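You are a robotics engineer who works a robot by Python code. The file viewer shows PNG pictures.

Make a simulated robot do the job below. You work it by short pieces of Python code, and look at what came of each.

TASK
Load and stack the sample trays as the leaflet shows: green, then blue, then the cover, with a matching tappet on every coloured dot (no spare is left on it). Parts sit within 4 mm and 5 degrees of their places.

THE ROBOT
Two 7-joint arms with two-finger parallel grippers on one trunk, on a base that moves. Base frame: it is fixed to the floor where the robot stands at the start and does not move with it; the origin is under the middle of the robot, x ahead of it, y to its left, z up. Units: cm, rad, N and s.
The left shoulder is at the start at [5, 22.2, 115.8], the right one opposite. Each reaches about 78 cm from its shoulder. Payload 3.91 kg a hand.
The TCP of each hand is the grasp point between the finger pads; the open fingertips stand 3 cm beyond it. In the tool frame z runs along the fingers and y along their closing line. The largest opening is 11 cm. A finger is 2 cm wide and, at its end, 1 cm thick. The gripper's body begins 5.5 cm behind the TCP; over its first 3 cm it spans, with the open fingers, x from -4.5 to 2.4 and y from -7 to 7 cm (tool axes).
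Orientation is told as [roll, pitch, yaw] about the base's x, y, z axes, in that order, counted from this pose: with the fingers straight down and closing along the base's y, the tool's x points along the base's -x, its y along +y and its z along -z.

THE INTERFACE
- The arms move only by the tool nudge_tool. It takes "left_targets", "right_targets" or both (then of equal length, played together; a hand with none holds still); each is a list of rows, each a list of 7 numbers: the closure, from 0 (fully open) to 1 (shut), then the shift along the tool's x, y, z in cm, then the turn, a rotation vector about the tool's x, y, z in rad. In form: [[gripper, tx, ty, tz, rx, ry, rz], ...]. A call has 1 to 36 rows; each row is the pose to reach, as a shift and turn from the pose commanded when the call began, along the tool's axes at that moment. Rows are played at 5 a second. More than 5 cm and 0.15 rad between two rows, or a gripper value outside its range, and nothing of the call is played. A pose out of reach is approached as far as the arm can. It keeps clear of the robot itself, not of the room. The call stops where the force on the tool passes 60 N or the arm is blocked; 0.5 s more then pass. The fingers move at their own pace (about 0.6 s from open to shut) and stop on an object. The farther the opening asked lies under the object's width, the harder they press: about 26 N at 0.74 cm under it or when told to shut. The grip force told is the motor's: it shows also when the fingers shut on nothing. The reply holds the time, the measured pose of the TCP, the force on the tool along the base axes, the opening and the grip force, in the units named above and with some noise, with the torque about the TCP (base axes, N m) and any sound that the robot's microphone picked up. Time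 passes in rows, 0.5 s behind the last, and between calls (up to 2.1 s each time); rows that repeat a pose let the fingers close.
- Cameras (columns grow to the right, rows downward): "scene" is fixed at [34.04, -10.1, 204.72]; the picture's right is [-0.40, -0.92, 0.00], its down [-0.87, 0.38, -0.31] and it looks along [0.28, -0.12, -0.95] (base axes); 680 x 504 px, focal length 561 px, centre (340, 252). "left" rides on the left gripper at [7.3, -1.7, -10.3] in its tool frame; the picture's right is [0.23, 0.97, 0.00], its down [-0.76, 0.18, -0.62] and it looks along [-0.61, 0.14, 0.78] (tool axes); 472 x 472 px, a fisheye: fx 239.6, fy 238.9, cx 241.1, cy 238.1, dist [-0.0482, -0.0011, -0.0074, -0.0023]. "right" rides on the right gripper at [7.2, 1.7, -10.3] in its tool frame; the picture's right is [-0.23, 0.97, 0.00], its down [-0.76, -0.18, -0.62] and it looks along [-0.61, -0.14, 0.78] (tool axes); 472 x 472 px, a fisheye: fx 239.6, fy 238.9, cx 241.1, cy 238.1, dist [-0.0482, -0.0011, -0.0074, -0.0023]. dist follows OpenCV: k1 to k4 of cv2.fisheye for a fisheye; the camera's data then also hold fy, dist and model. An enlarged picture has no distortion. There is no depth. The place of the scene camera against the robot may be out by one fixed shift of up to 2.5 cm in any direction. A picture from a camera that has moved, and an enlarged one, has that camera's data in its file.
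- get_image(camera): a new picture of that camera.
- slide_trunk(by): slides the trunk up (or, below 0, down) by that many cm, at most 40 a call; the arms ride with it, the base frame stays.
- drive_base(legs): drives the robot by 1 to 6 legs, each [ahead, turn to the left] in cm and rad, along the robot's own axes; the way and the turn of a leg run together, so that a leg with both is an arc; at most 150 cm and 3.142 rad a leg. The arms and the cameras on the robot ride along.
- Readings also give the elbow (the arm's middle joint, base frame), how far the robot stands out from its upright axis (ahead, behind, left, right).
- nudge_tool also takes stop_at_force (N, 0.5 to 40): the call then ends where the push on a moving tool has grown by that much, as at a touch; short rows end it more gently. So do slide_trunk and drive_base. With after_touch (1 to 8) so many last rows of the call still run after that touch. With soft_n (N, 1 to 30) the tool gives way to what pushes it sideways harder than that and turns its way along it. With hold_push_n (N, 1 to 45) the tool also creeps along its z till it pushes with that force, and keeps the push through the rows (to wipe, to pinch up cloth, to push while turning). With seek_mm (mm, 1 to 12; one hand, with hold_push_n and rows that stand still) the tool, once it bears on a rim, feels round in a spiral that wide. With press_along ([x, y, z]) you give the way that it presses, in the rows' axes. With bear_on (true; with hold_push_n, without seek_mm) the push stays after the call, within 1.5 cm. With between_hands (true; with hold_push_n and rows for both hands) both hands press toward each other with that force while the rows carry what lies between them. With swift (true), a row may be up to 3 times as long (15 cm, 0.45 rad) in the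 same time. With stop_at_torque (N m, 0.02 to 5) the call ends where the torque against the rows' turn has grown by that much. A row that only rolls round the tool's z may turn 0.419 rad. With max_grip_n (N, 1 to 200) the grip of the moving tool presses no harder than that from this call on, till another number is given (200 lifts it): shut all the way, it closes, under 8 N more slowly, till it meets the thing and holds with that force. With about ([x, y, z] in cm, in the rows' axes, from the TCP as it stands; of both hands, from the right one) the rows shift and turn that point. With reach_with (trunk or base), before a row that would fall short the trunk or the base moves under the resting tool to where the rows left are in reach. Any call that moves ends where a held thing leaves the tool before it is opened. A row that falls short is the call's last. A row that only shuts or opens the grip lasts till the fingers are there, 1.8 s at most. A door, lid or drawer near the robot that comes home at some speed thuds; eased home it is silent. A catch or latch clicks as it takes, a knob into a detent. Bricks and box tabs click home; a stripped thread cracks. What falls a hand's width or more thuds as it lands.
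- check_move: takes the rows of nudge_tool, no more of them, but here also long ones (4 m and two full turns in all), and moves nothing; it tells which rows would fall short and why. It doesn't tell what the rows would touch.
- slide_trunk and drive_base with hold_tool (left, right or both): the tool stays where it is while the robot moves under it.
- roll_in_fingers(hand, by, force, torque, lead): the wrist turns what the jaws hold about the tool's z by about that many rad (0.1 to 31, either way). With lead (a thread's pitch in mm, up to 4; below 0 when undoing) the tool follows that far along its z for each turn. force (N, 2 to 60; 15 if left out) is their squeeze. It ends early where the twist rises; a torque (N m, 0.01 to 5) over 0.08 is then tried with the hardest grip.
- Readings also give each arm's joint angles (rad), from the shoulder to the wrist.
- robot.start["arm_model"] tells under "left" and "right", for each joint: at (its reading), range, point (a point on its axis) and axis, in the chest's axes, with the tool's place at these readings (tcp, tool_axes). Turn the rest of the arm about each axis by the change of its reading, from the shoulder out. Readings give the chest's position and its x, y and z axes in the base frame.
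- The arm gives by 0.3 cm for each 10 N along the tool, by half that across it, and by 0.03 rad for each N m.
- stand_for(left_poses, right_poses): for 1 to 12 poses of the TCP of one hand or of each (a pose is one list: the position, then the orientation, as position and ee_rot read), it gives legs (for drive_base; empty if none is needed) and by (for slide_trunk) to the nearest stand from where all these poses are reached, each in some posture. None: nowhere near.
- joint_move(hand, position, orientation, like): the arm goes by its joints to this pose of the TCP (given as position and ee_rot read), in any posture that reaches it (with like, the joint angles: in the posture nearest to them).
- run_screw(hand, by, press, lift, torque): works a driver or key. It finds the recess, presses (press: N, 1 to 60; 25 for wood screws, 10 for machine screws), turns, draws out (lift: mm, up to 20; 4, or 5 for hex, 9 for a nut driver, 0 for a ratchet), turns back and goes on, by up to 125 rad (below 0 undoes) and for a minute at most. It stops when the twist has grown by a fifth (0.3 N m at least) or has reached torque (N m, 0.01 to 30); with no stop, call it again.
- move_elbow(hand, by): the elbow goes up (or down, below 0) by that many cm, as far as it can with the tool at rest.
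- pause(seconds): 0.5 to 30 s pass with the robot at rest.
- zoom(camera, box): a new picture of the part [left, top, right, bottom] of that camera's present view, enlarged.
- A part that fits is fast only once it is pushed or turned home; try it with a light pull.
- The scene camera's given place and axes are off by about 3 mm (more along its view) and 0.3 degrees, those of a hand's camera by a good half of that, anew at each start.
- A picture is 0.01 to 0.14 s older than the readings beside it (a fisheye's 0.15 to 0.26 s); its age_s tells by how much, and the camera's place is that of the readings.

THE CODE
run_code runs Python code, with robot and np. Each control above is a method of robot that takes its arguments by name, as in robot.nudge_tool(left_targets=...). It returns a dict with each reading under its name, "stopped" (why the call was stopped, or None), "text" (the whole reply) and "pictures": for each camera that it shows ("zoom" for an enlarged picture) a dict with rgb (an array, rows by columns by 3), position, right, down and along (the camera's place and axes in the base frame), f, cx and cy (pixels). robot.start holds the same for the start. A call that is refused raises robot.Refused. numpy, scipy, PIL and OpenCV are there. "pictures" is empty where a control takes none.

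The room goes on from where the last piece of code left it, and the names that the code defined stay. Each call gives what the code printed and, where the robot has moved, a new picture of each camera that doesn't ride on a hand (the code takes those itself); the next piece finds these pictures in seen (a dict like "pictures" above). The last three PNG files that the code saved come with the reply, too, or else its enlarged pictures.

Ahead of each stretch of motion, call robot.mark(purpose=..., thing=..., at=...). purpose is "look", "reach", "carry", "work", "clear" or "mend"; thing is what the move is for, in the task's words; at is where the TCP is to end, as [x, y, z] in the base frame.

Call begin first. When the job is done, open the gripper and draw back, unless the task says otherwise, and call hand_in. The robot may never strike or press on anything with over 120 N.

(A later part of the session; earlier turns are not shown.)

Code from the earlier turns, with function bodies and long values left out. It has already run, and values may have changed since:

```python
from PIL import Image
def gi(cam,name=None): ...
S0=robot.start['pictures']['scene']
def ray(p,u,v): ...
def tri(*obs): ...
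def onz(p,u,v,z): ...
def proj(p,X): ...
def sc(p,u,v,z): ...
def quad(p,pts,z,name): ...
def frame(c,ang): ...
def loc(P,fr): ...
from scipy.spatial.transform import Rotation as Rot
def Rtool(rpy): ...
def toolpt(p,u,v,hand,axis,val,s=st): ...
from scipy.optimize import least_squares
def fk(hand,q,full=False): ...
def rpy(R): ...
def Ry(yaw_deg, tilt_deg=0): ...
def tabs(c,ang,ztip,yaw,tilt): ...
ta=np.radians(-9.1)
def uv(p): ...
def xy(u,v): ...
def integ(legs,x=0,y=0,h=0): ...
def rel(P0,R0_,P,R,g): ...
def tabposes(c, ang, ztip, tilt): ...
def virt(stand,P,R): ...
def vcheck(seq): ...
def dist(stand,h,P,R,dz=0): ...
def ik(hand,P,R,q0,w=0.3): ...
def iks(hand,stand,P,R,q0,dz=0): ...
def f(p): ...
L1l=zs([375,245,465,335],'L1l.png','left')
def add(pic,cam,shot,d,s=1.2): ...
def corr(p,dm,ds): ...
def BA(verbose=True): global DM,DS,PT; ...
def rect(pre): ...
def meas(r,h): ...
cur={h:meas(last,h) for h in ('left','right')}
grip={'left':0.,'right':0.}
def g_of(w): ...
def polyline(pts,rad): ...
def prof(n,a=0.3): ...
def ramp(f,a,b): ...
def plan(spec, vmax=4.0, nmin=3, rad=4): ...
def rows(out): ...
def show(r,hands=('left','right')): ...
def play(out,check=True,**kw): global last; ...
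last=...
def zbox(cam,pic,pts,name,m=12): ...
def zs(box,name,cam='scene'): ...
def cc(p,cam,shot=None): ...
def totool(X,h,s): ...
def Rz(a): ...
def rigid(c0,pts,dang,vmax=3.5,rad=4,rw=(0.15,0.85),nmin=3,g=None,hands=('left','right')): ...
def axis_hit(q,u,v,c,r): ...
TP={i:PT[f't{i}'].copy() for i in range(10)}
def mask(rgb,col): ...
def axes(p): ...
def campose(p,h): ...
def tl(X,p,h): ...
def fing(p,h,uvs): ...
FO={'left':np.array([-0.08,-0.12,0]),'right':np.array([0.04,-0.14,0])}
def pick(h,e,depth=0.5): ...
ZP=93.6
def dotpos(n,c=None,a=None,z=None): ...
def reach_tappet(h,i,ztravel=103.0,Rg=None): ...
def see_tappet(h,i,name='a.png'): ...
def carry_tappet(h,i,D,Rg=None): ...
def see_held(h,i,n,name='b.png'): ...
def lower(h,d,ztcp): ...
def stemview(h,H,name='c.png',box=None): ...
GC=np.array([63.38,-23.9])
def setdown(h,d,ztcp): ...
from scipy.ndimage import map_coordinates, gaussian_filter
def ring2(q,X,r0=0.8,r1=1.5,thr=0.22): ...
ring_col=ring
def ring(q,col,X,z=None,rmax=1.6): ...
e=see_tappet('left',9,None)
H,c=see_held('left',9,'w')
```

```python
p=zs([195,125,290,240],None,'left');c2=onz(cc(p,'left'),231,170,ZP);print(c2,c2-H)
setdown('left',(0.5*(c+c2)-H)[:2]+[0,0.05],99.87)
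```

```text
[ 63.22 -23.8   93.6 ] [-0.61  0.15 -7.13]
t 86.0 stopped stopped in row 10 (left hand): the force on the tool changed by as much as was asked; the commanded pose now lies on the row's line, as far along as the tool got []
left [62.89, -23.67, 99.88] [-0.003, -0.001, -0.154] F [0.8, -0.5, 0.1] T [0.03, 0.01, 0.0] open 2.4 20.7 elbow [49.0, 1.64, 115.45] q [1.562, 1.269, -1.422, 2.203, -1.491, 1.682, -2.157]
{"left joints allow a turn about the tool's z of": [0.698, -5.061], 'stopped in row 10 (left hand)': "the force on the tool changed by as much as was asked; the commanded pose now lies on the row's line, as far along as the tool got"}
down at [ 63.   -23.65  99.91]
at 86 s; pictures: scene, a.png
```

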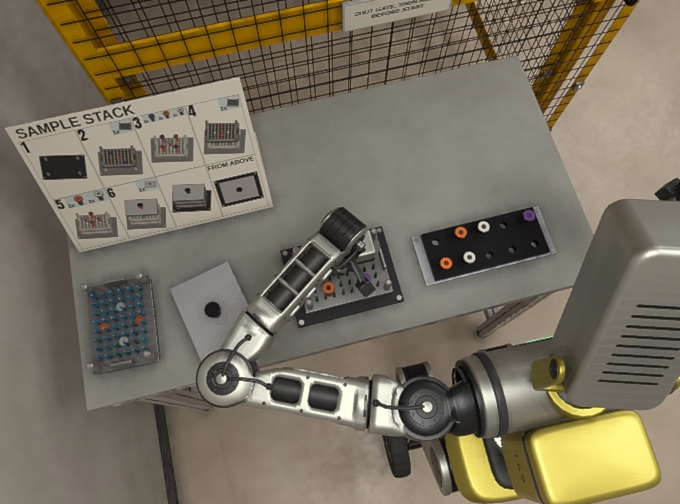

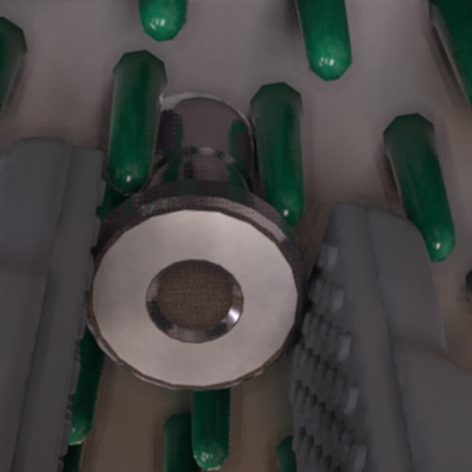

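```python
Sq=cc(S0,'scene');Lq=cc(L1l,'left','L1')
for a,b in (((273,207),(12,103)),((79,251),(283,145)),((5,127),(390,410))):
    X,e=tri((Sq,*a),(Lq,*b));print('leaflet',uv(X),X[2],e)
BLc=np.mean([PT['u'+k] for k in ('FL','FR','NR','NL')],0);print(BLc,uv(BLc));rect('u')
COV=np.array([66.2,2.8])
def hp(c,ang,ztip,side,flip,tilt):
    a=np.radians(ang);e=np.array([np.cos(a),np.sin(a),0]);R=Ry(ang-90+(180 if flip else 0),tilt)
    return np.r_[c[:2],ztip]+side*8.45*e-3*R[:,2],R
def segd(a,b,c,d):
    t=np.linspace(0,1,9)[:,None];A=a+(b-a)*t;C=c+(d-c)*t
    return np.linalg.norm(A[:,None]-C[None],axis=2).min()
def evalB(stand,a0,cfg):
    qs={'left':np.array([1.75,0.7,-1.7,1.7,-1.5,1.4,-1.0]),'right':np.array([1.75,0.3,-1.7,1.5,-1.5,1.4,-0.5])};m=9;cl=99;info=[]
    for f,z in ((0,92.1),(0.33,103),(0.66,103),(1,98.3)):
        c=BLc[:2]*(1-f)+GC*f;a=a0+(80.85-a0)*f;pts={}
        for h,side in (('left',1),('right',-1)):
            q,e,mm,el=iks(h,stand,*hp(c,a,z,side,*cfg[h]),qs[h])
            if f>0 and np.abs(q-qs[h]).max()>1.5: mm=-1
            qs[h]=q;m=min(m,mm-e);P,R,p=fk(h,q,True);pts[h]=(p[3],p[5],P)
            if f in(0,1): info.append(np.round(q,1))
        cl=min(cl,segd(pts['left'][0],pts['left'][1],pts['right'][0],pts['right'][1]))
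    return round(m,2),round(cl,1),info
import time;t0=time.time();res=[]
for stand in [(u,v,hd) for u in (24,29) for v in (2,10,18) for hd in (0,15,30)]:
    for a0,cfg in ((-11.3,{'left':(1,0),'right':(0,0)}),(168.7,{'left':(0,0),'right':(1,0)}),(168.7,{'left':(0,15),'right':(1,-15)})):
        ds=[dist(stand,h,*hp(c,a,z,s,*cfg[h])) for h,s in (('left',1),('right',-1)) for c,a,z in ((BLc,a0,92.1),(GC,80.85,98.3))]
        if max(ds)>57 or min(ds)<23: continue
        m,cl,info=evalB(stand,a0,cfg);res.append((m,cl,stand,a0,cfg,np.round(ds),info))
for r_ in sorted(res,key=lambda r:-r[0])[:12]: print(r_[:6])
print(time.time()-t0)
```

```text
leaflet [85.14 -3.01] 90.12312929355463 [0.03, 0.03]
leaflet [85.23 38.93] 90.28267405794786 [0.14, 0.14]
leaflet [100.27  38.9 ] 116.23539854315294 [0.0, 0.0]
[71.62 20.89 95.16] [67.41 31.96]
u [71.62 20.89 95.16] [10.94 15.89 10.91 15.91] 78.06 -11.33
(np.float64(-0.07), np.float64(14.8), (29, 10, 0), 168.7, {'left': (0, 15), 'right': (1, -15)}, array([26., 46., 57., 29.]))
(np.float64(-1.5), np.float64(6.5), (24, 2, 15), -11.3, {'left': (1, 0), 'right': (0, 0)}, array([53., 53., 56., 32.]))
(np.float64(-1.54), np.float64(8.8), (29, 2, 15), -11.3, {'left': (1, 0), 'right': (0, 0)}, array([48., 49., 54., 27.]))
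(np.float64(-1.86), np.float64(13.2), (29, 10, 0), -11.3, {'left': (1, 0), 'right': (0, 0)}, array([42., 50., 51., 34.]))
(np.float64(-1.99), np.float64(12.1), (24, 10, 0), -11.3, {'left': (1, 0), 'right': (0, 0)}, array([47., 53., 54., 39.]))
(np.float64(-2.54), np.float64(15.6), (29, 18, 0), 168.7, {'left': (0, 15), 'right': (1, -15)}, array([28., 53., 51., 32.]))
(np.float64(-2.56), np.float64(16.5), (29, 10, 15), 168.7, {'left': (0, 15), 'right': (1, -15)}, array([31., 50., 51., 24.]))
(np.float64(-2.91), np.float64(13.7), (24, 18, 0), 168.7, {'left': (0, 15), 'right': (1, -15)}, array([33., 55., 56., 37.]))
(np.float64(-3.02), np.float64(13.7), (29, 18, 0), -11.3, {'left': (1, 0), 'right': (0, 0)}, array([43., 56., 44., 37.]))
(np.float64(-3.03), np.float64(15.1), (29, 18, 0), 168.7, {'left': (0, 0), 'right': (1, 0)}, array([26., 56., 55., 37.]))
(np.float64(-3.37), np.float64(15.3), (24, 10, 15), 168.7, {'left': (0, 15), 'right': (1, -15)}, array([36., 54., 55., 29.]))
(np.float64(-3.53), np.float64(9.9), (29, 10, 15), -11.3, {'left': (1, 0), 'right': (0, 0)}, array([48., 54., 47., 30.]))
6.9085187911987305
at 86 s; pictures: none, as the robot has not moved
```

```python
def evalP(stand,c,a,z,cfg,q0=None):
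    qs={'left':np.array([1.75,0.7,-1.7,1.7,-1.5,1.4,-1.8]),'right':np.array([1.75,0.3,-1.7,1.5,-1.5,1.4,0.5])};m=9;pts={}
    for h,side in (('left',1),('right',-1)):
        q,e,mm,el=iks(h,stand,*hp(c,a,z,side,*cfg[h]),qs[h]);qs[h]=q;m=min(m,mm-e);P,R,p=fk(h,q,True);pts[h]=(p[3],p[5],P)
    return round(m,2),round(segd(pts['left'][0],pts['left'][1],pts['right'][0],pts['right'][1]),1),np.round(qs['left'],1),np.round(qs['right'],1)
for pos in ((26,-6),(26,0),(28,-3)):
  for tl_,tr_ in ((0,0),(15,-15),(15,0)):
    cfg={'left':(0,tl_),'right':(1,tr_)}
    a=max([(evalP((*pos,hd),BLc,168.7,92.1,cfg),hd) for hd in (35,45,55,65)],key=lambda r:r[0][0])
    b=max([(evalP((*pos,hd),GC,80.85,98.3,cfg),hd) for hd in (-30,-22,-14,-6)],key=lambda r:r[0][0])
    print(pos,tl_,tr_,'pick',a[1],a[0][0],a[0][1],a[0][2],a[0][3],'place',b[1],b[0][0],b[0][1])
```

```text
(26, -6) 0 0 pick 55 0.36 16.8 [ 1.6 -0.  -1.7  1.  -1.4  1.5 -1.5] [ 1.6  0.4 -1.7  0.9 -1.5  1.5 -0.1] place -14 0.55 16.9
(26, -6) 15 -15 pick 45 0.56 16.8 [ 1.7  0.2 -1.9  1.4 -1.6  1.4 -1.1] [ 1.5  0.3 -1.6  1.  -1.6  1.3 -0.1] place -6 0.42 16.9
(26, -6) 15 0 pick 55 0.33 16.0 [ 1.7 -0.1 -1.8  1.2 -1.7  1.5 -1.3] [ 1.6  0.4 -1.7  0.9 -1.5  1.5 -0.1] place -6 0.49 17.8
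(26, 0) 0 0 pick 45 0.54 16.8 [ 1.7  0.2 -1.8  1.4 -1.4  1.4 -1.2] [ 1.6  0.3 -1.7  1.  -1.5  1.5 -0.1] place -22 0.55 16.9
(26, 0) 15 -15 pick 35 0.55 16.7 [ 1.8  0.3 -1.9  1.7 -1.6  1.5 -0.9] [ 1.5  0.2 -1.6  1.  -1.5  1.3 -0.1] place -14 0.53 16.9
(26, 0) 15 0 pick 45 0.48 16.0 [ 1.7  0.1 -1.9  1.5 -1.6  1.5 -1. ] [ 1.6  0.3 -1.7  1.  -1.5  1.5 -0.1] place -14 0.53 17.8
(28, -3) 0 0 pick 45 0.52 16.8 [ 1.7  0.3 -1.8  1.5 -1.4  1.4 -1.2] [ 1.6  0.2 -1.7  0.9 -1.5  1.5 -0.1] place -14 0.56 16.9
(28, -3) 15 -15 pick 45 0.56 16.9 [ 1.7  0.2 -1.9  1.6 -1.6  1.4 -1. ] [ 1.5  0.4 -1.6  1.2 -1.6  1.3  0.1] place -14 0.39 16.9
(28, -3) 15 0 pick 45 0.52 16.0 [ 1.7  0.2 -1.9  1.6 -1.6  1.4 -1. ] [ 1.6  0.2 -1.7  0.9 -1.5  1.5 -0.1] place -6 0.51 17.8
at 86 s; pictures: none, as the robot has not moved
```

```python
def standnow(r=None):
    r=r or last;a=np.array(r['chest axes'])
    hd=np.arctan2(a[1][0],a[0][0]);return (*uv(r['chest position']),np.degrees(hd-ta))
print(standnow(),last['chest axes'],last['robot x, y, heading'])
def tocur(stand,P,R,now=None):
    p,r=virt(stand,P,R);u,v,hd=now or standnow();Q=Rz(hd+np.degrees(ta));return Q@p+np.r_[xy(u,v),0],Q@r
B1=(27,1,45);B2=(27,1,-20);cfg={'left':(0,0),'right':(1,0)};SD={'left':1,'right':-1}
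back=np.r_[-8*np.cos(np.radians(45)+ta),-8*np.sin(np.radians(45)+ta),0]
pre={h:tocur(B1,hp(BLc,168.7,104,SD[h],*cfg[h])[0]+back,hp(BLc,168.7,104,SD[h],*cfg[h])[1]) for h in SD}
print({h:(pre[h][0],np.degrees(rpy(pre[h][1]))) for h in SD})
P,R=cur['left']
sp={'left':dict(pts=[[P[0],P[1],106.5],pre['left'][0]],R=pre['left'][1],g=g_of(1.3),gw=(0.3,0.7),rw=(0.2,1),rad=3),
    'right':dict(pts=[pre['right'][0]],R=pre['right'][1])}
print(np.degrees(Rot.from_matrix(pre['right'][1]@cur['right'][1].T).as_rotvec()))
out=plan(sp,vmax=4.2);print(len(out['left']))
for a,b in list(zip(out['left'],out['right']))[::3]: print(a[0],b[0],round(np.linalg.norm(a[0]-b[0]),1))
print(robot.check_move(**rows(out))['text'])
seq=[pre]+[{h:tocur(s,*hp(c,a,z,SD[h],*cfg[h])) for h in SD} for s,c,a,z in ((B1,BLc,168.7,97),(B1,BLc,168.7,92.1),(B1,BLc,168.7,103),(B2,GC,80.85,103),(B2,GC,80.85,98))]
print(robot.check_move(**{h+'_targets':[rel(*cur[h],*out[h][k][:2],0.8) for k in range(3,len(out[h]),4)]+[rel(*cur[h],*s[h],0.8) for s in seq] for h in SD})['text'])
sn=standnow();x0=np.r_[xy(*sn[:2]),np.radians(sn[2])+ta];tg=np.r_[xy(*B1[:2]),np.radians(B1[2])+ta]
def f(p):
    x,y,h=integ([(-14,p[0]),(p[1],p[2])],*x0);return [x-tg[0],y-tg[1],50*(h-tg[2])]
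s=least_squares(f,[2.1,55,-1.3]);legs=[[-14.,float(s.x[0])],[float(s.x[1]),float(s.x[2])]];print(legs)
for k in np.linspace(0.2,1,5):
    a=integ([(legs[0][0]*k,legs[0][1]*k)],*x0);b=integ([legs[0],(legs[1][0]*k,legs[1][1]*k)],*x0);print(uv(a[:2]),round(np.degrees(a[2]-ta)),uv(b[:2]),round(np.degrees(b[2]-ta)))
```

```text
(np.float64(30.234307583564625), np.float64(-39.920649355219744), np.float64(20.73693525526469)) [[0.9794, -0.2017, 0.0001], [0.2017, 0.9794, 0.0], [-0.0001, 0.0, 1.0]] [23.77, -44.39, -0.205]
{'left': (array([ 59.61, -37.27, 107.  ]), array([ 0.  ,  0.  , 54.44])), 'right': (array([ 73.36, -47.1 , 107.  ]), array([   0.  ,    0.  , -125.56]))}
[   5.47    3.65 -140.42]
29
[ 62.89 -23.67 100.04] [ 46.18 -80.   105.97] 59.1
[ 62.89 -23.67 101.11] [ 47.68 -78.18 106.03] 56.8
[ 62.89 -23.67 103.09] [ 50.46 -74.82 106.13] 52.7
[ 62.75 -24.24 105.58] [ 54.13 -70.38 106.27] 46.9
[ 62.21 -26.51 106.6 ] [ 57.81 -65.91 106.41] 39.7
[ 61.59 -29.06 106.7 ] [ 61.5  -61.45 106.55] 32.4
[ 60.97 -31.62 106.79] [ 65.19 -56.98 106.69] 25.7
[ 60.36 -34.16 106.89] [ 68.86 -52.54 106.83] 20.3
[ 59.9  -36.08 106.96] [ 71.64 -49.18 106.93] 17.6
[ 59.65 -37.12 106.99] [ 73.14 -47.36 106.99] 16.9
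every row is in reach
right hand would fall short: row 9, 10, 11, 12 (row 9: joint 2 at its end (1 is at the shoulder); short by 4.1 cm and 0.0 rad; another posture of the arm reaches the last pose; with reach_with the robot looks for a place from which the rows are in reach)
[[-14.0, 2.0320119373831194], [58.535109101348915, -1.6085415709629305]]
[ 27.89 -41.41] 44 [ 20.82 -42.22] 119
[ 26.32 -43.71] 67 [ 16.93 -31.24] 100
[ 25.78 -46.44] 91 [ 16.71 -19.58] 82
[ 26.37 -49.15] 114 [20.18 -8.46] 63
[ 27.99 -51.42] 137 [27.  1.] 45
at 86 s; pictures: scene
```

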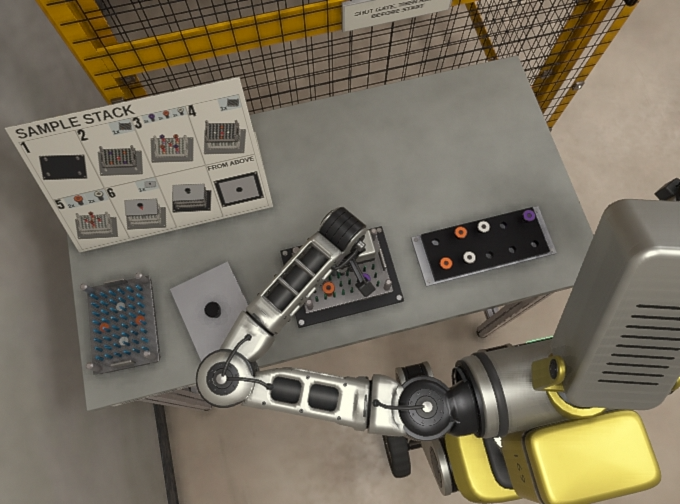

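```python
def standnow(r=None):
    r=r or last;a=np.array(r['chest axes'])
    return (*uv(r['chest position']),np.degrees(np.arctan2(a[0][1],a[0][0])-ta))
print(standnow())
pre={h:tocur(B1,hp(BLc,168.7,104,SD[h],*cfg[h])[0]+back,hp(BLc,168.7,104,SD[h],*cfg[h])[1]) for h in SD}
print({h:(pre[h][0],np.degrees(rpy(pre[h][1]))) for h in SD})
P,R=cur['left']
sp={'left':dict(pts=[[P[0],P[1],106.5],pre['left'][0]],R=pre['left'][1],g=g_of(1.3),gw=(0.3,0.7),rw=(0.2,1),rad=3),
    'right':dict(pts=[pre['right'][0]],R=pre['right'][1])}
print(np.degrees(Rot.from_matrix(pre['right'][1]@cur['right'][1].T).as_rotvec()))
out=plan(sp,vmax=4.2);print(len(out['left']))
for a,b in list(zip(out['left'],out['right']))[::3]: print(a[0],b[0],round(np.linalg.norm(a[0]-b[0]),1))
print(robot.check_move(**rows(out))['text'])
seq=[pre]+[{h:tocur(s,*hp(c,a,z,SD[h],*cfg[h])) for h in SD} for s,c,a,z in ((B1,BLc,168.7,97),(B1,BLc,168.7,92.1),(B1,BLc,168.7,103),(B2,GC,80.85,103),(B2,GC,80.85,98))]
print(robot.check_move(**{h+'_targets':[rel(*cur[h],*out[h][k][:2],0.8) for k in range(3,len(out[h]),4)]+[rel(*cur[h],*s[h],0.8) for s in seq] for h in SD})['text'])
sn=standnow();x0=np.r_[xy(*sn[:2]),np.radians(sn[2])+ta];tg=np.r_[xy(*B1[:2]),np.radians(B1[2])+ta]
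def f(p):
    x,y,h=integ([(-17,p[0]),(p[1],0),(20,p[2])],*x0);return [x-tg[0],y-tg[1],50*(h-tg[2])]
s=least_squares(f,[1.6,35,-0.7]);legs=[[-17.,float(s.x[0])],[float(s.x[1]),0.],[20.,float(s.x[2])]];print(legs)
for i in range(3):
    a=integ(legs[:i+1],*x0);print(uv(a[:2]),round(np.degrees(a[2]-ta)))
```

```text
(np.float64(30.234307583564625), np.float64(-39.920649355219744), np.float64(-2.5369352552646904))
{'left': (array([ 59.41, -52.09, 107.  ]), array([ 0.  ,  0.  , 31.16])), 'right': (array([ 68.16, -66.55, 107.  ]), array([   0.  ,    0.  , -148.84]))}
[   6.76    2.74 -163.66]
34
[ 62.89 -23.67 100.1 ] [ 46.11 -80.17 105.97] 59.2
[ 62.89 -23.67 101.53] [ 47.04 -79.6  106.01] 58.3
[ 62.89 -23.71 104.12] [ 48.72 -78.56 106.09] 56.7
[ 62.6  -26.06 106.51] [ 51.11 -77.08 106.2 ] 52.3
[ 62.12 -29.95 106.61] [ 53.66 -75.51 106.32] 46.3
[ 61.64 -33.85 106.68] [ 56.21 -73.93 106.44] 40.5
[ 61.17 -37.74 106.75] [ 58.76 -72.35 106.56] 34.7
[ 60.69 -41.63 106.82] [ 61.31 -70.78 106.68] 29.1
[ 60.22 -45.53 106.88] [ 63.86 -69.2  106.8 ] 24.0
[ 59.81 -48.86 106.94] [ 66.05 -67.85 106.9 ] 20.0
[ 59.54 -51.05 106.98] [ 67.48 -66.97 106.97] 17.8
[ 59.41 -52.09 107.  ] [ 68.16 -66.55 107.  ] 16.9
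every row is in reach
right hand would fall short: row 13, 14 (row 13: joint 7 at its end (1 is at the shoulder); short by 5.4 cm and 2.601 rad; another posture of the arm reaches the last pose; with reach_with the robot looks for a place from which the rows are in reach)
[[-17.0, 1.6067953677355387], [33.41881110066615, 0.0], [20.0, -0.7771193312237986]]
[ 19.19 -50.4 ] 90
[ 19.46 -16.99] 90
[27.  1.] 45
at 86 s; pictures: scene
```

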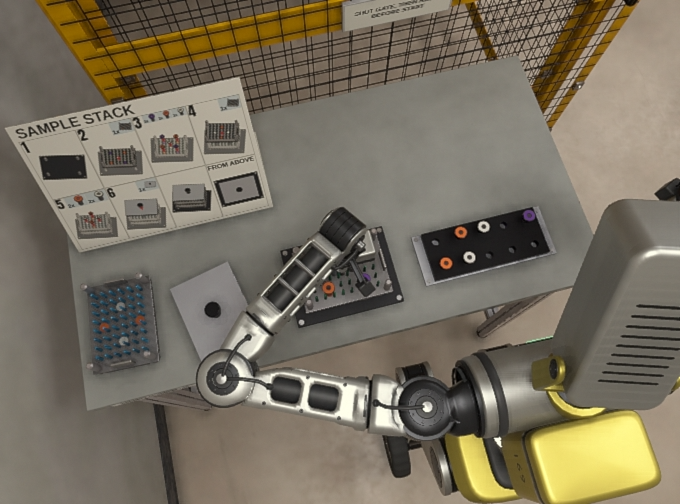

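```python
_r=ramp
def ramp(f,a,b):
    if (a,b)==(0,1): return f
    x=np.clip((f-a)/(b-a),0,1);return x*x*(3-2*x)*0.5+x*0.5
oR=plan({'right':sp['right']},vmax=4.2)['right'];n=len(oR)
grip['left']=g_of(3.5);oL=plan({'left':sp['left']},vmax=4.2,nmin=n-2)['left']
oL=[(P,R,g_of(3.0)),(P,R,g_of(3.5))]+oL;print(n,len(oL))
robot.mark(purpose='clear',thing='white tappet',at=[float(a) for a in pre['left'][0]])
r=play({'left':oL,'right':oR})
zs14=zs([268,205,418,332],'a.png')
L14=gi('left','L14.png');s14=last
seq=[{h:tocur(s,*hp(c,a,z,SD[h],*cfg[h])) for h in SD} for s,c,a,z in ((B1,BLc,168.7,97),(B1,BLc,168.7,92.1),(B1,BLc,168.7,103),(B2,GC,80.85,103),(B2,GC,80.85,98))]
print(robot.check_move(**{h+'_targets':[rel(*cur[h],*s[h],0.8) for s in seq] for h in SD})['text'])
```

```text
27 27
t 91.7 stopped None []
left [59.36, -52.09, 107.02] [0.003, -0.002, 0.535] F [0.1, 0.0, 0.1] T [0.01, -0.01, -0.03] open 1.29 0.0 elbow [62.22, -23.59, 122.03] q [1.798, 0.26, -1.457, 1.763, -1.319, 1.698, -0.874]
right [68.15, -66.54, 106.98] [0.003, -0.001, -2.6] F [0.7, 0.0, -1.2] T [-0.02, 0.01, -0.02] open 1.26 0.0 elbow [46.43, -85.12, 123.39] q [1.878, 0.525, -1.658, 1.504, -1.314, 1.656, 0.234]
{"left joints allow a turn about the tool's z of": [2.094, -4.712], "right joints allow a turn about the tool's z of": [2.793, -3.142]}
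every row is in reach
at 92 s; pictures: scene, a.png, L14.png
```

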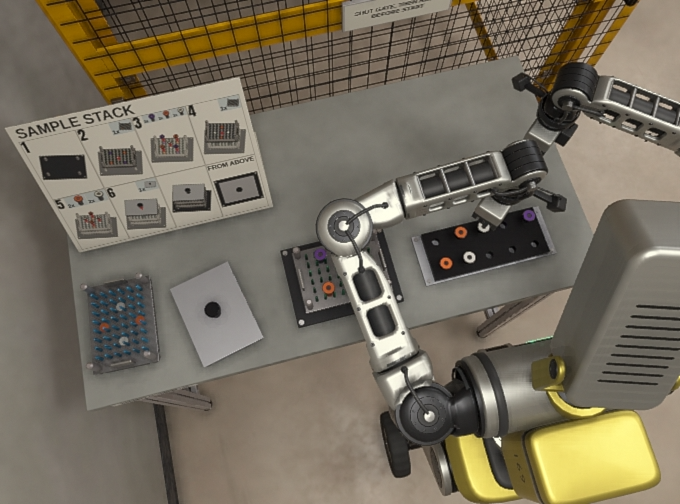

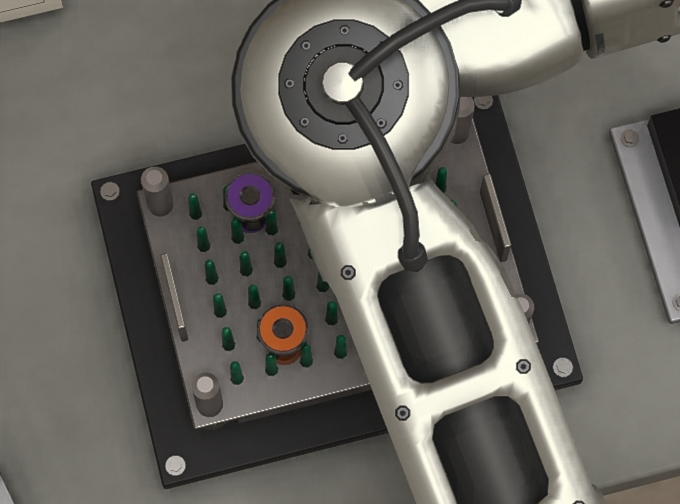

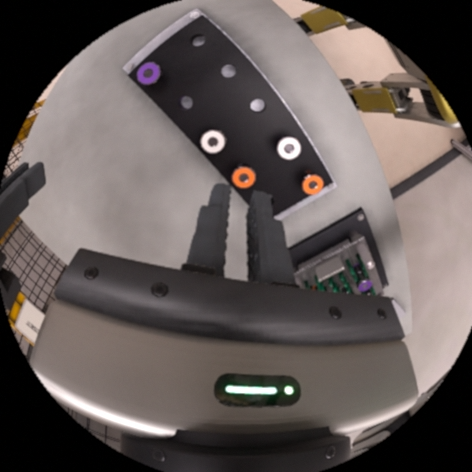

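```python
robot.mark(purpose='reach',thing='blue tray',at=[float(a) for a in hp(BLc,168.7,92.1,1,0,0)[0]])
last=robot.drive_base(legs=legs);show(last);print(standnow())
def resync():
    for h in SD:
        P,R=campose(gi(h),h);Pm,Rm=meas(last,h);cur[h]=(0.5*(P+Pm),Rm)
resync();s15=last
L15=gi('left','L15.png');R15=gi('right','R15.png')
zs15=zs([268,205,418,332],'a.png')
```

```text
t 100.3 stopped None []
left [55.54, 18.74, 107.01] [0.0, 0.0, 1.395] F [-0.6, 0.8, 0.9] T [0.02, -0.01, -0.01] open 1.29 0.1 elbow [36.0, 39.36, 122.16] q [1.796, 0.264, -1.456, 1.766, -1.321, 1.698, -0.866]
right [72.28, 15.73, 107.03] [0.002, 0.0, -1.744] F [-0.9, 0.1, -0.4] T [-0.02, -0.01, 0.04] open 1.26 0.0 elbow [72.03, -13.28, 123.24] q [1.876, 0.527, -1.658, 1.51, -1.316, 1.656, 0.234]
(np.float64(26.482184563517976), np.float64(1.0819892530751634), np.float64(46.27242865146163))
at 100 s; pictures: scene, L15.png, R15.png, a.png
```

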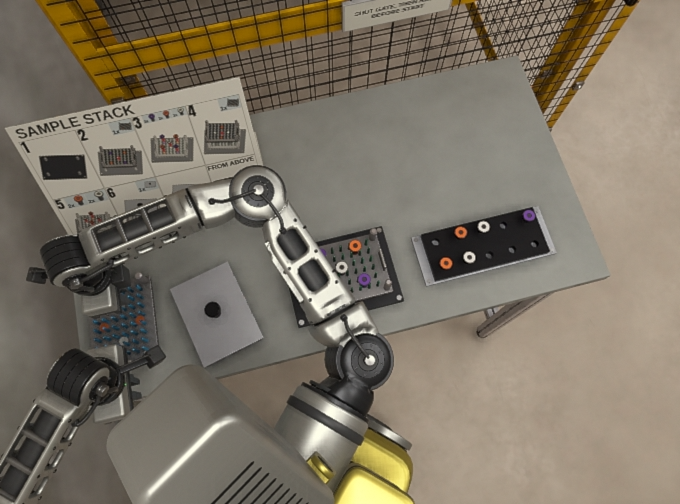

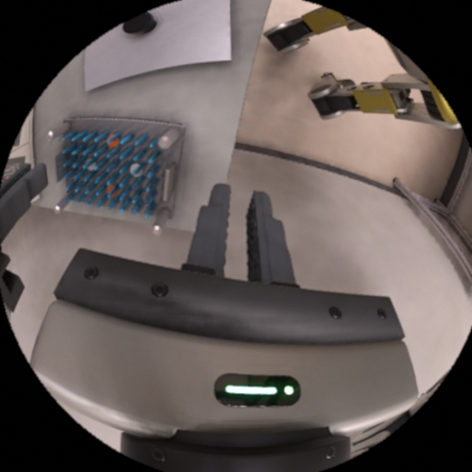

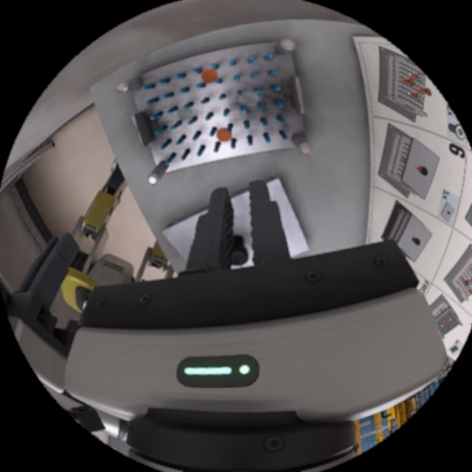

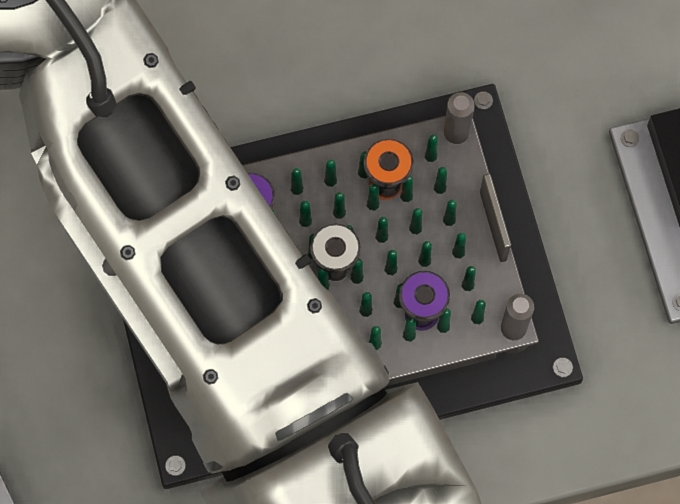

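```python
qs_=cc(zs15,'scene')
GP=np.array([onz(qs_,u,v,97.75) for u,v in [(154,176),(460,102),(520,304),(205,385)]]);print(GP,GP.mean(0),GP-np.array([PT['p'+k] for k in ('FL','FR','NR','NL')]))
for n,(u,v) in dict(pFL=(249,196),oNL=(282,328),oFR=(388,161),w=(335,247),pNR=(424,294)).items(): print(n,(onz(qs_,u,v,97.4)-dotpos(n,GP.mean(0)[:2]))[:2])
L15a=zs([40,108,200,245],'L15a.png','left')
R15a=zs([105,30,325,200],'R15a.png','right')
R15b=zs([345,30,470,270],'R15b.png','right')
```

```text
[[ 70.   -16.92  97.75]
 [ 67.5  -32.59  97.75]
 [ 56.73 -30.9   97.75]
 [ 59.13 -15.17  97.75]] [ 63.34 -23.89  97.75] [[-0.07 -0.04  4.85]
 [-0.09  0.03  4.85]
 [-0.02 -0.06  4.85]
 [-0.14 -0.07  4.84]]
pFL [-0.21  0.01]
oNL [-0.01  0.03]
oFR [-0.15 -0.01]
w [-0.23  0.11]
pNR [-0.07  0.04]
at 100 s; pictures: L15a.png, R15a.png, R15b.png
```

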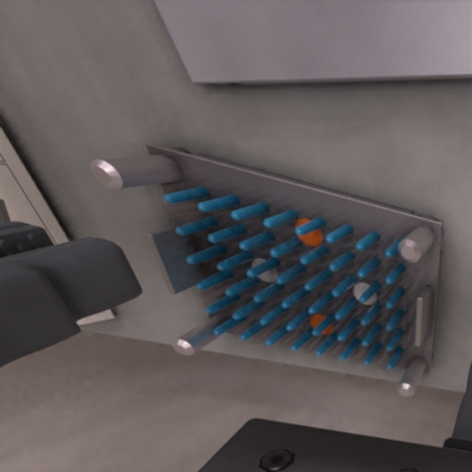

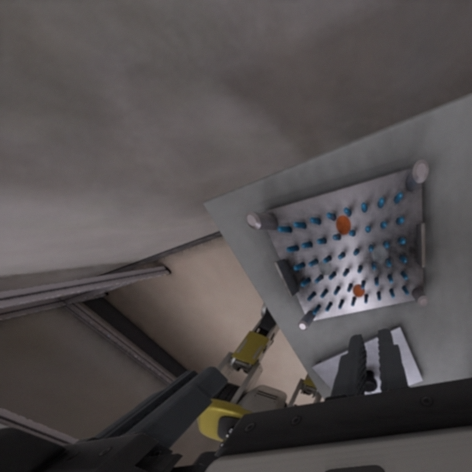

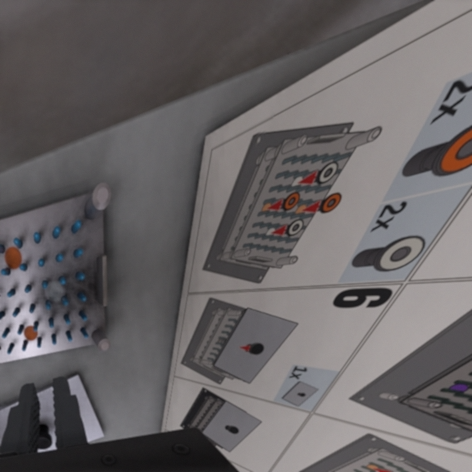

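```python
qa,qb=cc(L15a,'left'),cc(R15a,'right')
U={}
for k,a,b in (('FR',(102,170),(422,300)),('NR',(409,248),(303,326)),('FL',(182,346),(421,170)),('NL',(407,390),(252,219))):
    U[k],e=tri((qa,*a),(qb,*b));print(k,U[k],e,U[k]-PT['u'+k])
BLc=np.mean(list(U.values()),0);ax=U['FL']+U['FR']-U['NL']-U['NR'];BLa=np.degrees(np.arctan2(ax[1],ax[0]))+180;print(BLc,BLa)
assert np.linalg.norm(BLc[:2]-[71.62,20.89])<0.5
pb={h:hp(BLc,BLa,92.1,SD[h],*cfg[h]) for h in SD}
robot.mark(purpose='reach',thing='blue tray',at=[float(a) for a in pb['left'][0]])
play(plan({h:dict(pts=[pb[h][0]+[0,0,9],pb[h][0]+[0,0,3.2]],R=pb[h][1],rad=4) for h in SD},vmax=3))
L16=zs([185,115,305,235],'L4a.png','left')
R16=zs([180,115,300,235],'R4a.png','right')
```

```text
FR [78.31 14.22 95.51] [0.18, 0.18] [0.03 0.23 0.35]
NR [62.86 17.24 95.43] [0.09, 0.09] [0.16 0.12 0.27]
FL [80.54 24.81 95.41] [0.01, 0.01] [-0.01  0.13  0.25]
NL [64.96 28.1  95.23] [0.02, 0.02] [0.01 0.31 0.08]
[71.67 21.09 95.4 ] 168.48952418094845
t 102.0 stopped None []
left [63.51, 22.91, 98.38] [0.004, -0.006, 1.371] F [0.0, 0.1, -0.8] T [-0.01, -0.04, -0.02] open 1.29 0.1 elbow [38.59, 37.69, 116.88] q [1.634, 0.152, -1.587, 1.414, -1.511, 1.58, -1.159]
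right [80.14, 19.39, 98.14] [-0.001, 0.0, -1.77] F [-0.4, -0.3, 0.5] T [0.0, 0.02, 0.01] open 1.26 0.1 elbow [71.79, -8.14, 118.11] q [1.684, 0.386, -1.716, 1.096, -1.429, 1.527, -0.021]
{"left joints allow a turn about the tool's z of": [1.745, -4.189], "right joints allow a turn about the tool's z of": [2.967, -2.967]}
at 102 s; pictures: scene, L4a.png, R4a.png
```

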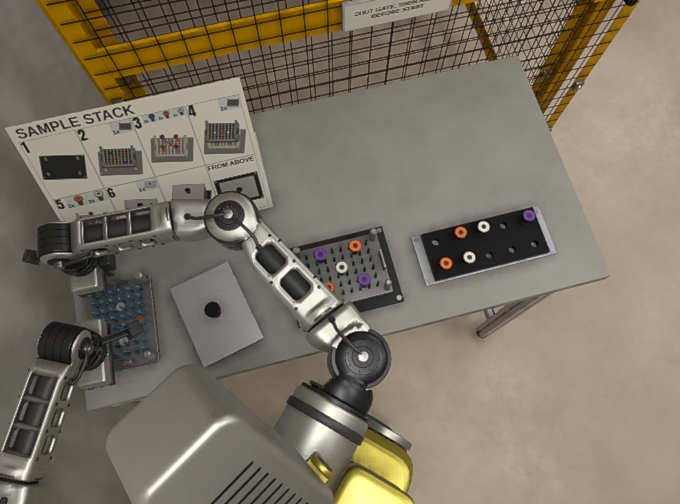

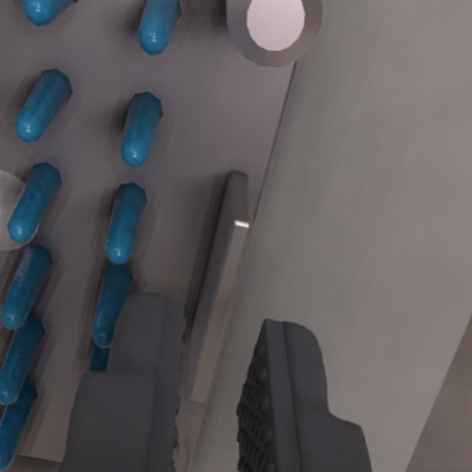

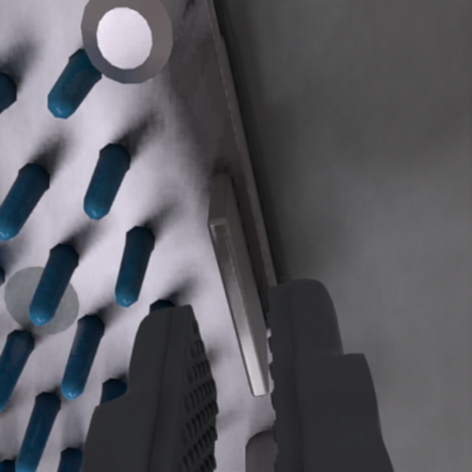

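```python
d={}
for h,p,tb in (('left',L16,[(242,224),(197,402)]),('right',R16,[(218,222),(261,395)])):
    E=np.array([tl(onz(cc(p,h),u,v,93.95),p,h)-FO[h] for u,v in tb]);print(h,E);d[h]=E.mean(0)
print(d)
assert all(abs(d[h][1])<0.5 and abs(d[h][0])<0.6 for h in d)
robot.mark(purpose='reach',thing='blue tray',at=[float(a) for a in pb['left'][0]])
out={h:[(cur[h][0]+cur[h][1]@np.array([d[h][0]*min(1,3*f),d[h][1]*min(1,3*f),(d[h][2]-3+1.9)*f]),cur[h][1],grip[h]) for f in (0.25,0.55,0.85,1)] for h in d}
r=play(out,stop_at_force=8)
if not r['stopped']:
    r=play({h:[(*cur[h],1.0)]*2 for h in d},check=False)
L17=zs([185,115,305,235],'L4a.png','left')
R17=zs([180,115,300,235],'R4a.png','right')
```

```text
left [[ 2.07  0.07  4.31]
 [-1.86  0.09  4.34]]
right [[ 1.95 -0.04  4.16]
 [-1.88 -0.06  4.16]]
{'left': array([0.1 , 0.08, 4.32]), 'right': array([ 0.04, -0.05,  4.16])}
t 103.6 stopped None []
left [63.51, 22.65, 95.15] [0.004, -0.008, 1.371] F [0.2, -0.5, 0.2] T [-0.02, 0.01, -0.02] open 1.29 0.1 elbow [38.87, 37.9, 115.2] q [1.581, 0.157, -1.621, 1.424, -1.555, 1.529, -1.152]
right [79.93, 19.55, 95.3] [-0.001, 0.001, -1.77] F [0.3, 0.4, 0.6] T [0.07, 0.01, 0.0] open 1.26 0.0 elbow [71.52, -8.57, 116.7] q [1.634, 0.382, -1.73, 1.093, -1.454, 1.477, -0.019]
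{"left joints allow a turn about the tool's z of": [1.745, -4.189], "right joints allow a turn about the tool's z of": [2.967, -2.967]}
t 104.8 stopped None []
left [63.54, 22.65, 95.17] [0.001, -0.004, 1.368] F [2.2, -0.7, -0.2] T [0.0, -0.07, -0.03] open 0.39 25.7 elbow [39.05, 37.76, 115.33] q [1.581, 0.157, -1.621, 1.424, -1.557, 1.527, -1.154]
right [79.88, 19.58, 95.24] [-0.001, 0.001, -1.77] F [-1.9, 0.8, 0.5] T [0.01, -0.01, 0.02] open 0.38 25.8 elbow [71.84, -8.47, 116.58] q [1.634, 0.386, -1.731, 1.1, -1.456, 1.475, -0.016]
{'left_mean force': [0.54, -0.38, 0.32], 'right_mean force': [-0.75, 0.58, 0.13], "left joints allow a turn about the tool's z of": [1.745, -4.189], "right joints allow a turn about the tool's z of": [2.967, -2.967]}
at 105 s; pictures: scene, L4a.png, R4a.png
```

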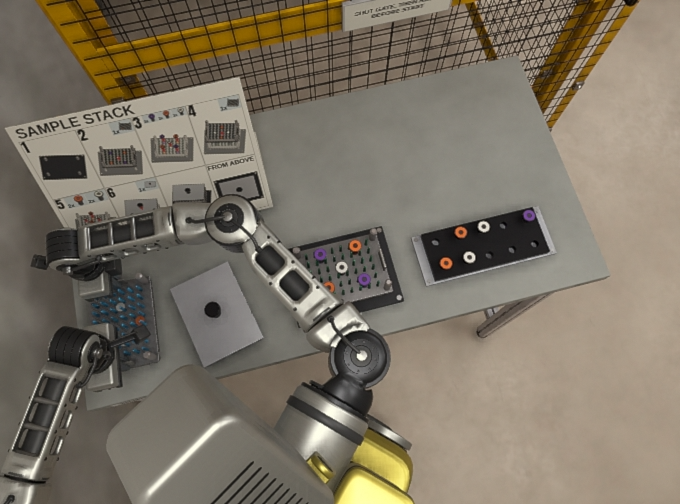

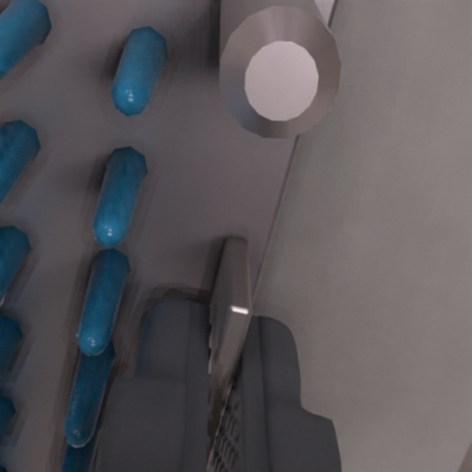

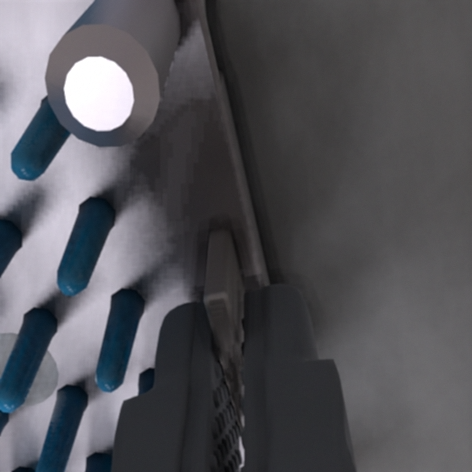

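```python
sn=standnow();print(sn);dh=-20-sn[2];O=np.r_[xy(*sn[:2]),0]
GC=np.array([63.36,-23.88])
c0=np.r_[BLc[:2],0];c1=O+Rz(-dh)@(np.r_[GC,0]-O);dang=(80.9-dh)-BLa;print(c1,dang)
out=rigid(c0,[c0+[0,0,7],c1+[0,0,11]],dang,vmax=2.6,rad=4,rw=(0.25,1))
robot.mark(purpose='carry',thing='blue tray',at=[float(a) for a in hp(GC,80.9,98.3,1,0,0)[0]])
play(out)
L18=gi('left','L18.png');R18=gi('right','R18.png');s18=last
```

```text
(np.float64(26.49047712091294), np.float64(1.093444971815217), np.float64(46.264401249023926))
[60.25 22.43  0.  ] -21.32512293192451
t 107.4 stopped None []
left [53.02, 26.74, 106.16] [-0.004, -0.005, 1.002] F [5.3, -0.3, -1.6] T [0.1, -0.03, 0.27] open 0.39 26.2 elbow [29.99, 43.67, 120.18] q [1.747, 0.515, -1.452, 1.847, -1.37, 1.721, -1.431]
right [67.39, 17.9, 106.36] [0.001, -0.003, -2.138] F [-5.7, 1.0, -2.7] T [-0.2, 0.04, 0.06] open 0.38 25.7 elbow [71.35, -10.52, 123.71] q [1.883, 0.44, -1.67, 1.58, -1.288, 1.607, 0.775]
{"left joints allow a turn about the tool's z of": [1.571, -4.538], "right joints allow a turn about the tool's z of": [2.269, -3.665], 'the left forearm leant on something, up to 12 N': ''}
at 107 s; pictures: scene, L18.png, R18.png
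```

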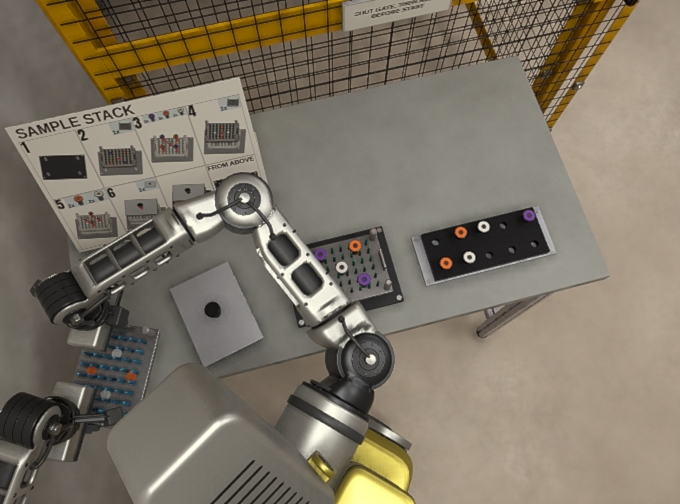

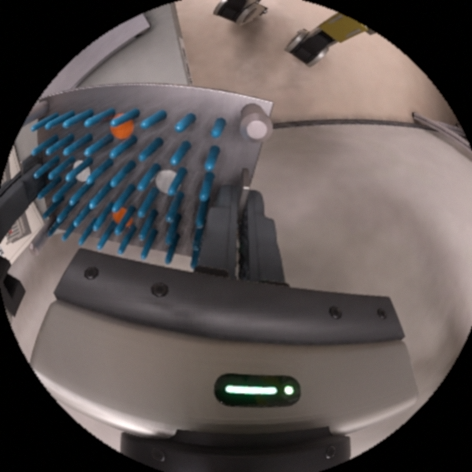

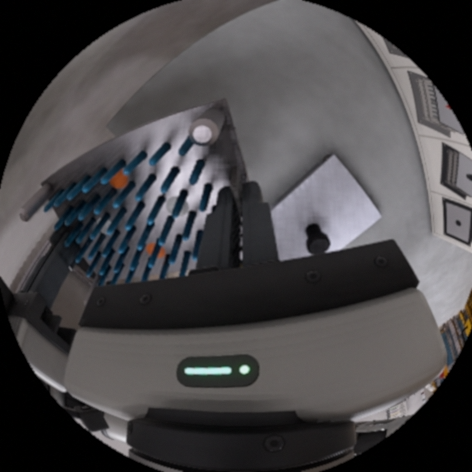

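```python
print(last['text'])
zs([0,330,240,504],'a.png')
q=np.array(last['left_joint angles']);P,R,pts=fk('left',q,True)
Q=np.array(last['chest axes']).T;print((Q@pts.T).T+last['chest position'])
print(proj(R18,last['left_elbow']),proj(L18,last['left_elbow']))
zs([0,180,130,400],'b.png','right')
```

```text
time: 107.4
left_position: [53.02, 26.74, 106.16]
left_ee_rot: [-0.004, -0.005, 1.002]
left_force: [5.3, -0.3, -1.6]
left_ft_torque: [0.1, -0.03, 0.27]
left_opening: 0.39
left_finger_force: 26.2
left_joint angles: [1.747, 0.515, -1.452, 1.847, -1.37, 1.721, -1.431]
left_elbow: [29.99, 43.67, 120.18]
right_position: [67.39, 17.9, 106.36]
right_ee_rot: [0.001, -0.003, -2.138]
right_force: [-5.7, 1.0, -2.7]
right_ft_torque: [-0.2, 0.04, 0.06]
right_opening: 0.38
right_finger_force: 25.7
right_joint angles: [1.883, 0.44, -1.67, 1.58, -1.288, 1.607, 0.775]
right_elbow: [71.35, -10.52, 123.71]
left joints allow a turn about the tool's z of: [1.571, -4.538]
right joints allow a turn about the tool's z of: [2.269, -3.665]
the left forearm leant on something, up to 12 N
trunk travel left (down, up): [-39.4, 8.8]
robot x, y, heading: [26.07, -3.12, 0.646]
stands out: [55.4, 29.3, 40.9, 39.5]
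chest position: [26.43, -3.25, 115.37]
chest axes: [[0.7971, 0.6039, 0.0002], [-0.6039, 0.7971, 0.0017], [0.0009, -0.0015, 1.0]]
[[ 20.89  12.35 115.4 ]
 [ 17.    17.48 115.41]
 [ 20.43  25.6  116.78]
 [ 30.25  43.74 120.38]
 [ 38.39  39.34 122.19]
 [ 53.08  26.73 125.16]
 [ 53.11  26.75 119.66]]
[-16.98 324.02] [480.12 366.05]
at 107 s; pictures: a.png, b.png
```

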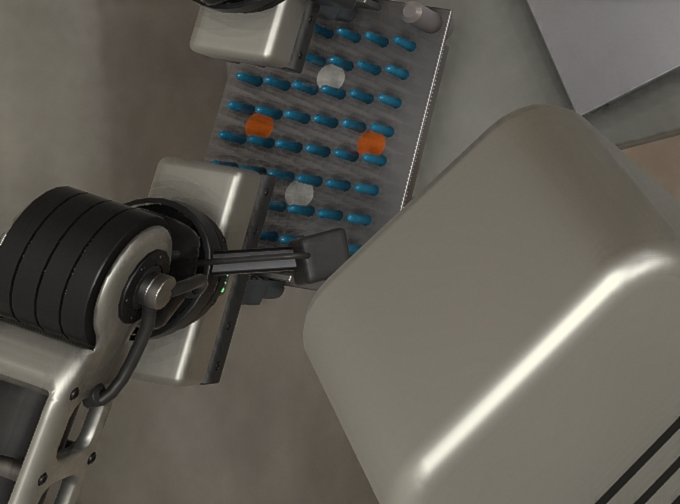

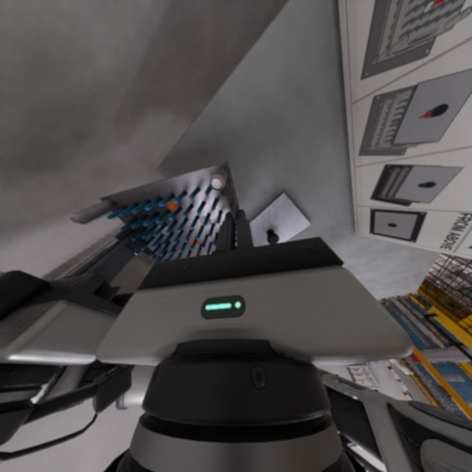

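```python
Sq=cc(S0,'scene')
for u,v in [(164,410),(176,495)]: print('strip floor edge',uv(onz(Sq,u,v,0)))
for u,v in [(155,410),(165,495)]: print('strip top (z=8)',uv(onz(Sq,u,v,8)))
for u,v in [(290,124),(400,117)]: print('L18',uv(onz(cc(L18,'left'),u,v,0)))
for u,v in [(240,143),(330,165),(385,180)]: print('L15',uv(onz(cc(L15,'left'),u,v,0)))
print('elbow',uv(last['left_elbow']),'before',uv([36.0,39.36]),uv([39.05,37.76]))
Image.fromarray(S0['rgb'][0:504,0:260]).resize((520,1008),Image.LANCZOS).save('a.png')
```

```text
strip floor edge [58.92 51.75]
strip floor edge [30.8  52.11]
strip top (z=8) [58.77 52.43]
strip top (z=8) [31.88 53.28]
L18 [27.96 52.88]
L18 [-38.64  48.97]
L15 [47.24 51.88]
L15 [-2.42 51.29]
L15 [-42.18  48.18]
elbow [22.71 47.86] before [29.32 44.56] [32.59 43.46]
at 107 s; pictures: a.png
```

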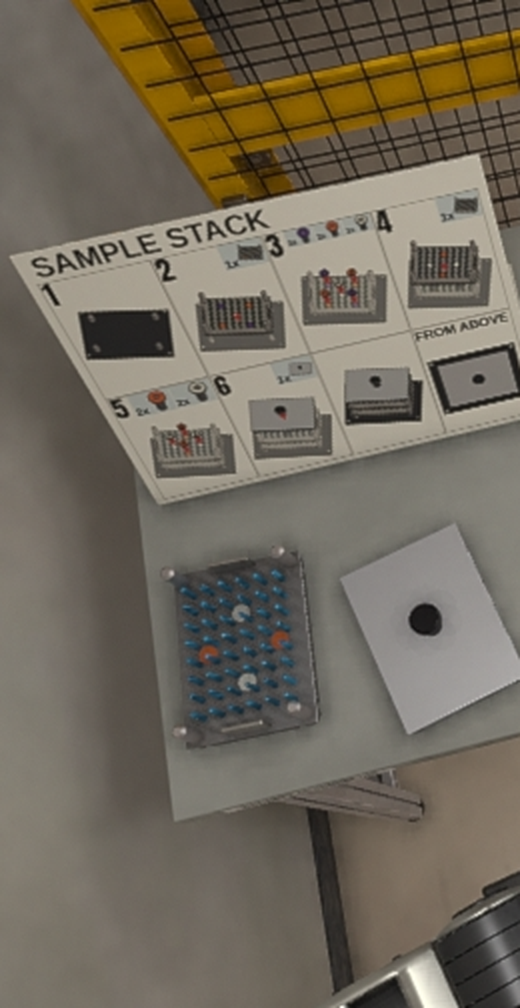

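```python
robot.mark(purpose='mend',thing='blue tray',at=[float(a) for a in hp(GC,80.9,103,1,0,0)[0]])
last=robot.drive_base(legs=[[-4,0],[3,float(np.radians(dh))]]);show(last);print(standnow());print(last['text'])
resync();s19=last
L19=gi('left','L19.png');R19=gi('right','R19.png')
zs19=zs([268,185,418,332],'a.png')
```

```text
t 111.2 stopped None []
left [64.42, -17.07, 106.07] [-0.007, -0.003, -0.141] F [1.9, -3.1, -2.4] T [-0.11, -0.1, 0.17] open 0.39 26.1 elbow [70.08, 10.86, 120.39] q [1.745, 0.517, -1.45, 1.847, -1.37, 1.719, -1.436]
right [62.05, -33.57, 106.26] [0.004, -0.003, 3.0] F [-1.5, 4.2, -3.5] T [-0.05, 0.14, 0.13] open 0.38 25.5 elbow [37.91, -49.32, 123.87] q [1.885, 0.438, -1.67, 1.58, -1.288, 1.609, 0.78]
{'the left forearm leant on something, up to 12 N': ''}
(np.float64(26.486503713819804), np.float64(-1.09472417430582), np.float64(-19.08977322319221))
time: 111.2
left_position: [64.42, -17.07, 106.07]
left_ee_rot: [-0.007, -0.003, -0.141]
left_force: [1.9, -3.1, -2.4]
left_ft_torque: [-0.11, -0.1, 0.17]
left_opening: 0.39
left_finger_force: 26.1
left_joint angles: [1.745, 0.517, -1.45, 1.847, -1.37, 1.719, -1.436]
left_elbow: [70.08, 10.86, 120.39]
right_position: [62.05, -33.57, 106.26]
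right_ee_rot: [0.004, -0.003, 3.0]
right_force: [-1.5, 4.2, -3.5]
right_ft_torque: [-0.05, 0.14, 0.13]
right_opening: 0.38
right_finger_force: 25.5
right_joint angles: [1.885, 0.438, -1.67, 1.58, -1.288, 1.609, 0.78]
right_elbow: [37.91, -49.32, 123.87]
the left forearm leant on something, up to 12 N
trunk travel left (down, up): [-39.6, 8.7]
robot x, y, heading: [26.12, -5.1, -0.492]
stands out: [55.4, 29.3, 41.1, 39.2]
chest position: [25.98, -5.27, 115.39]
chest axes: [[0.8814, -0.4724, -0.0005], [0.4724, 0.8814, -0.0003], [0.0006, 0.0001, 1.0]]
at 111 s; pictures: scene, L19.png, R19.png, a.png
```

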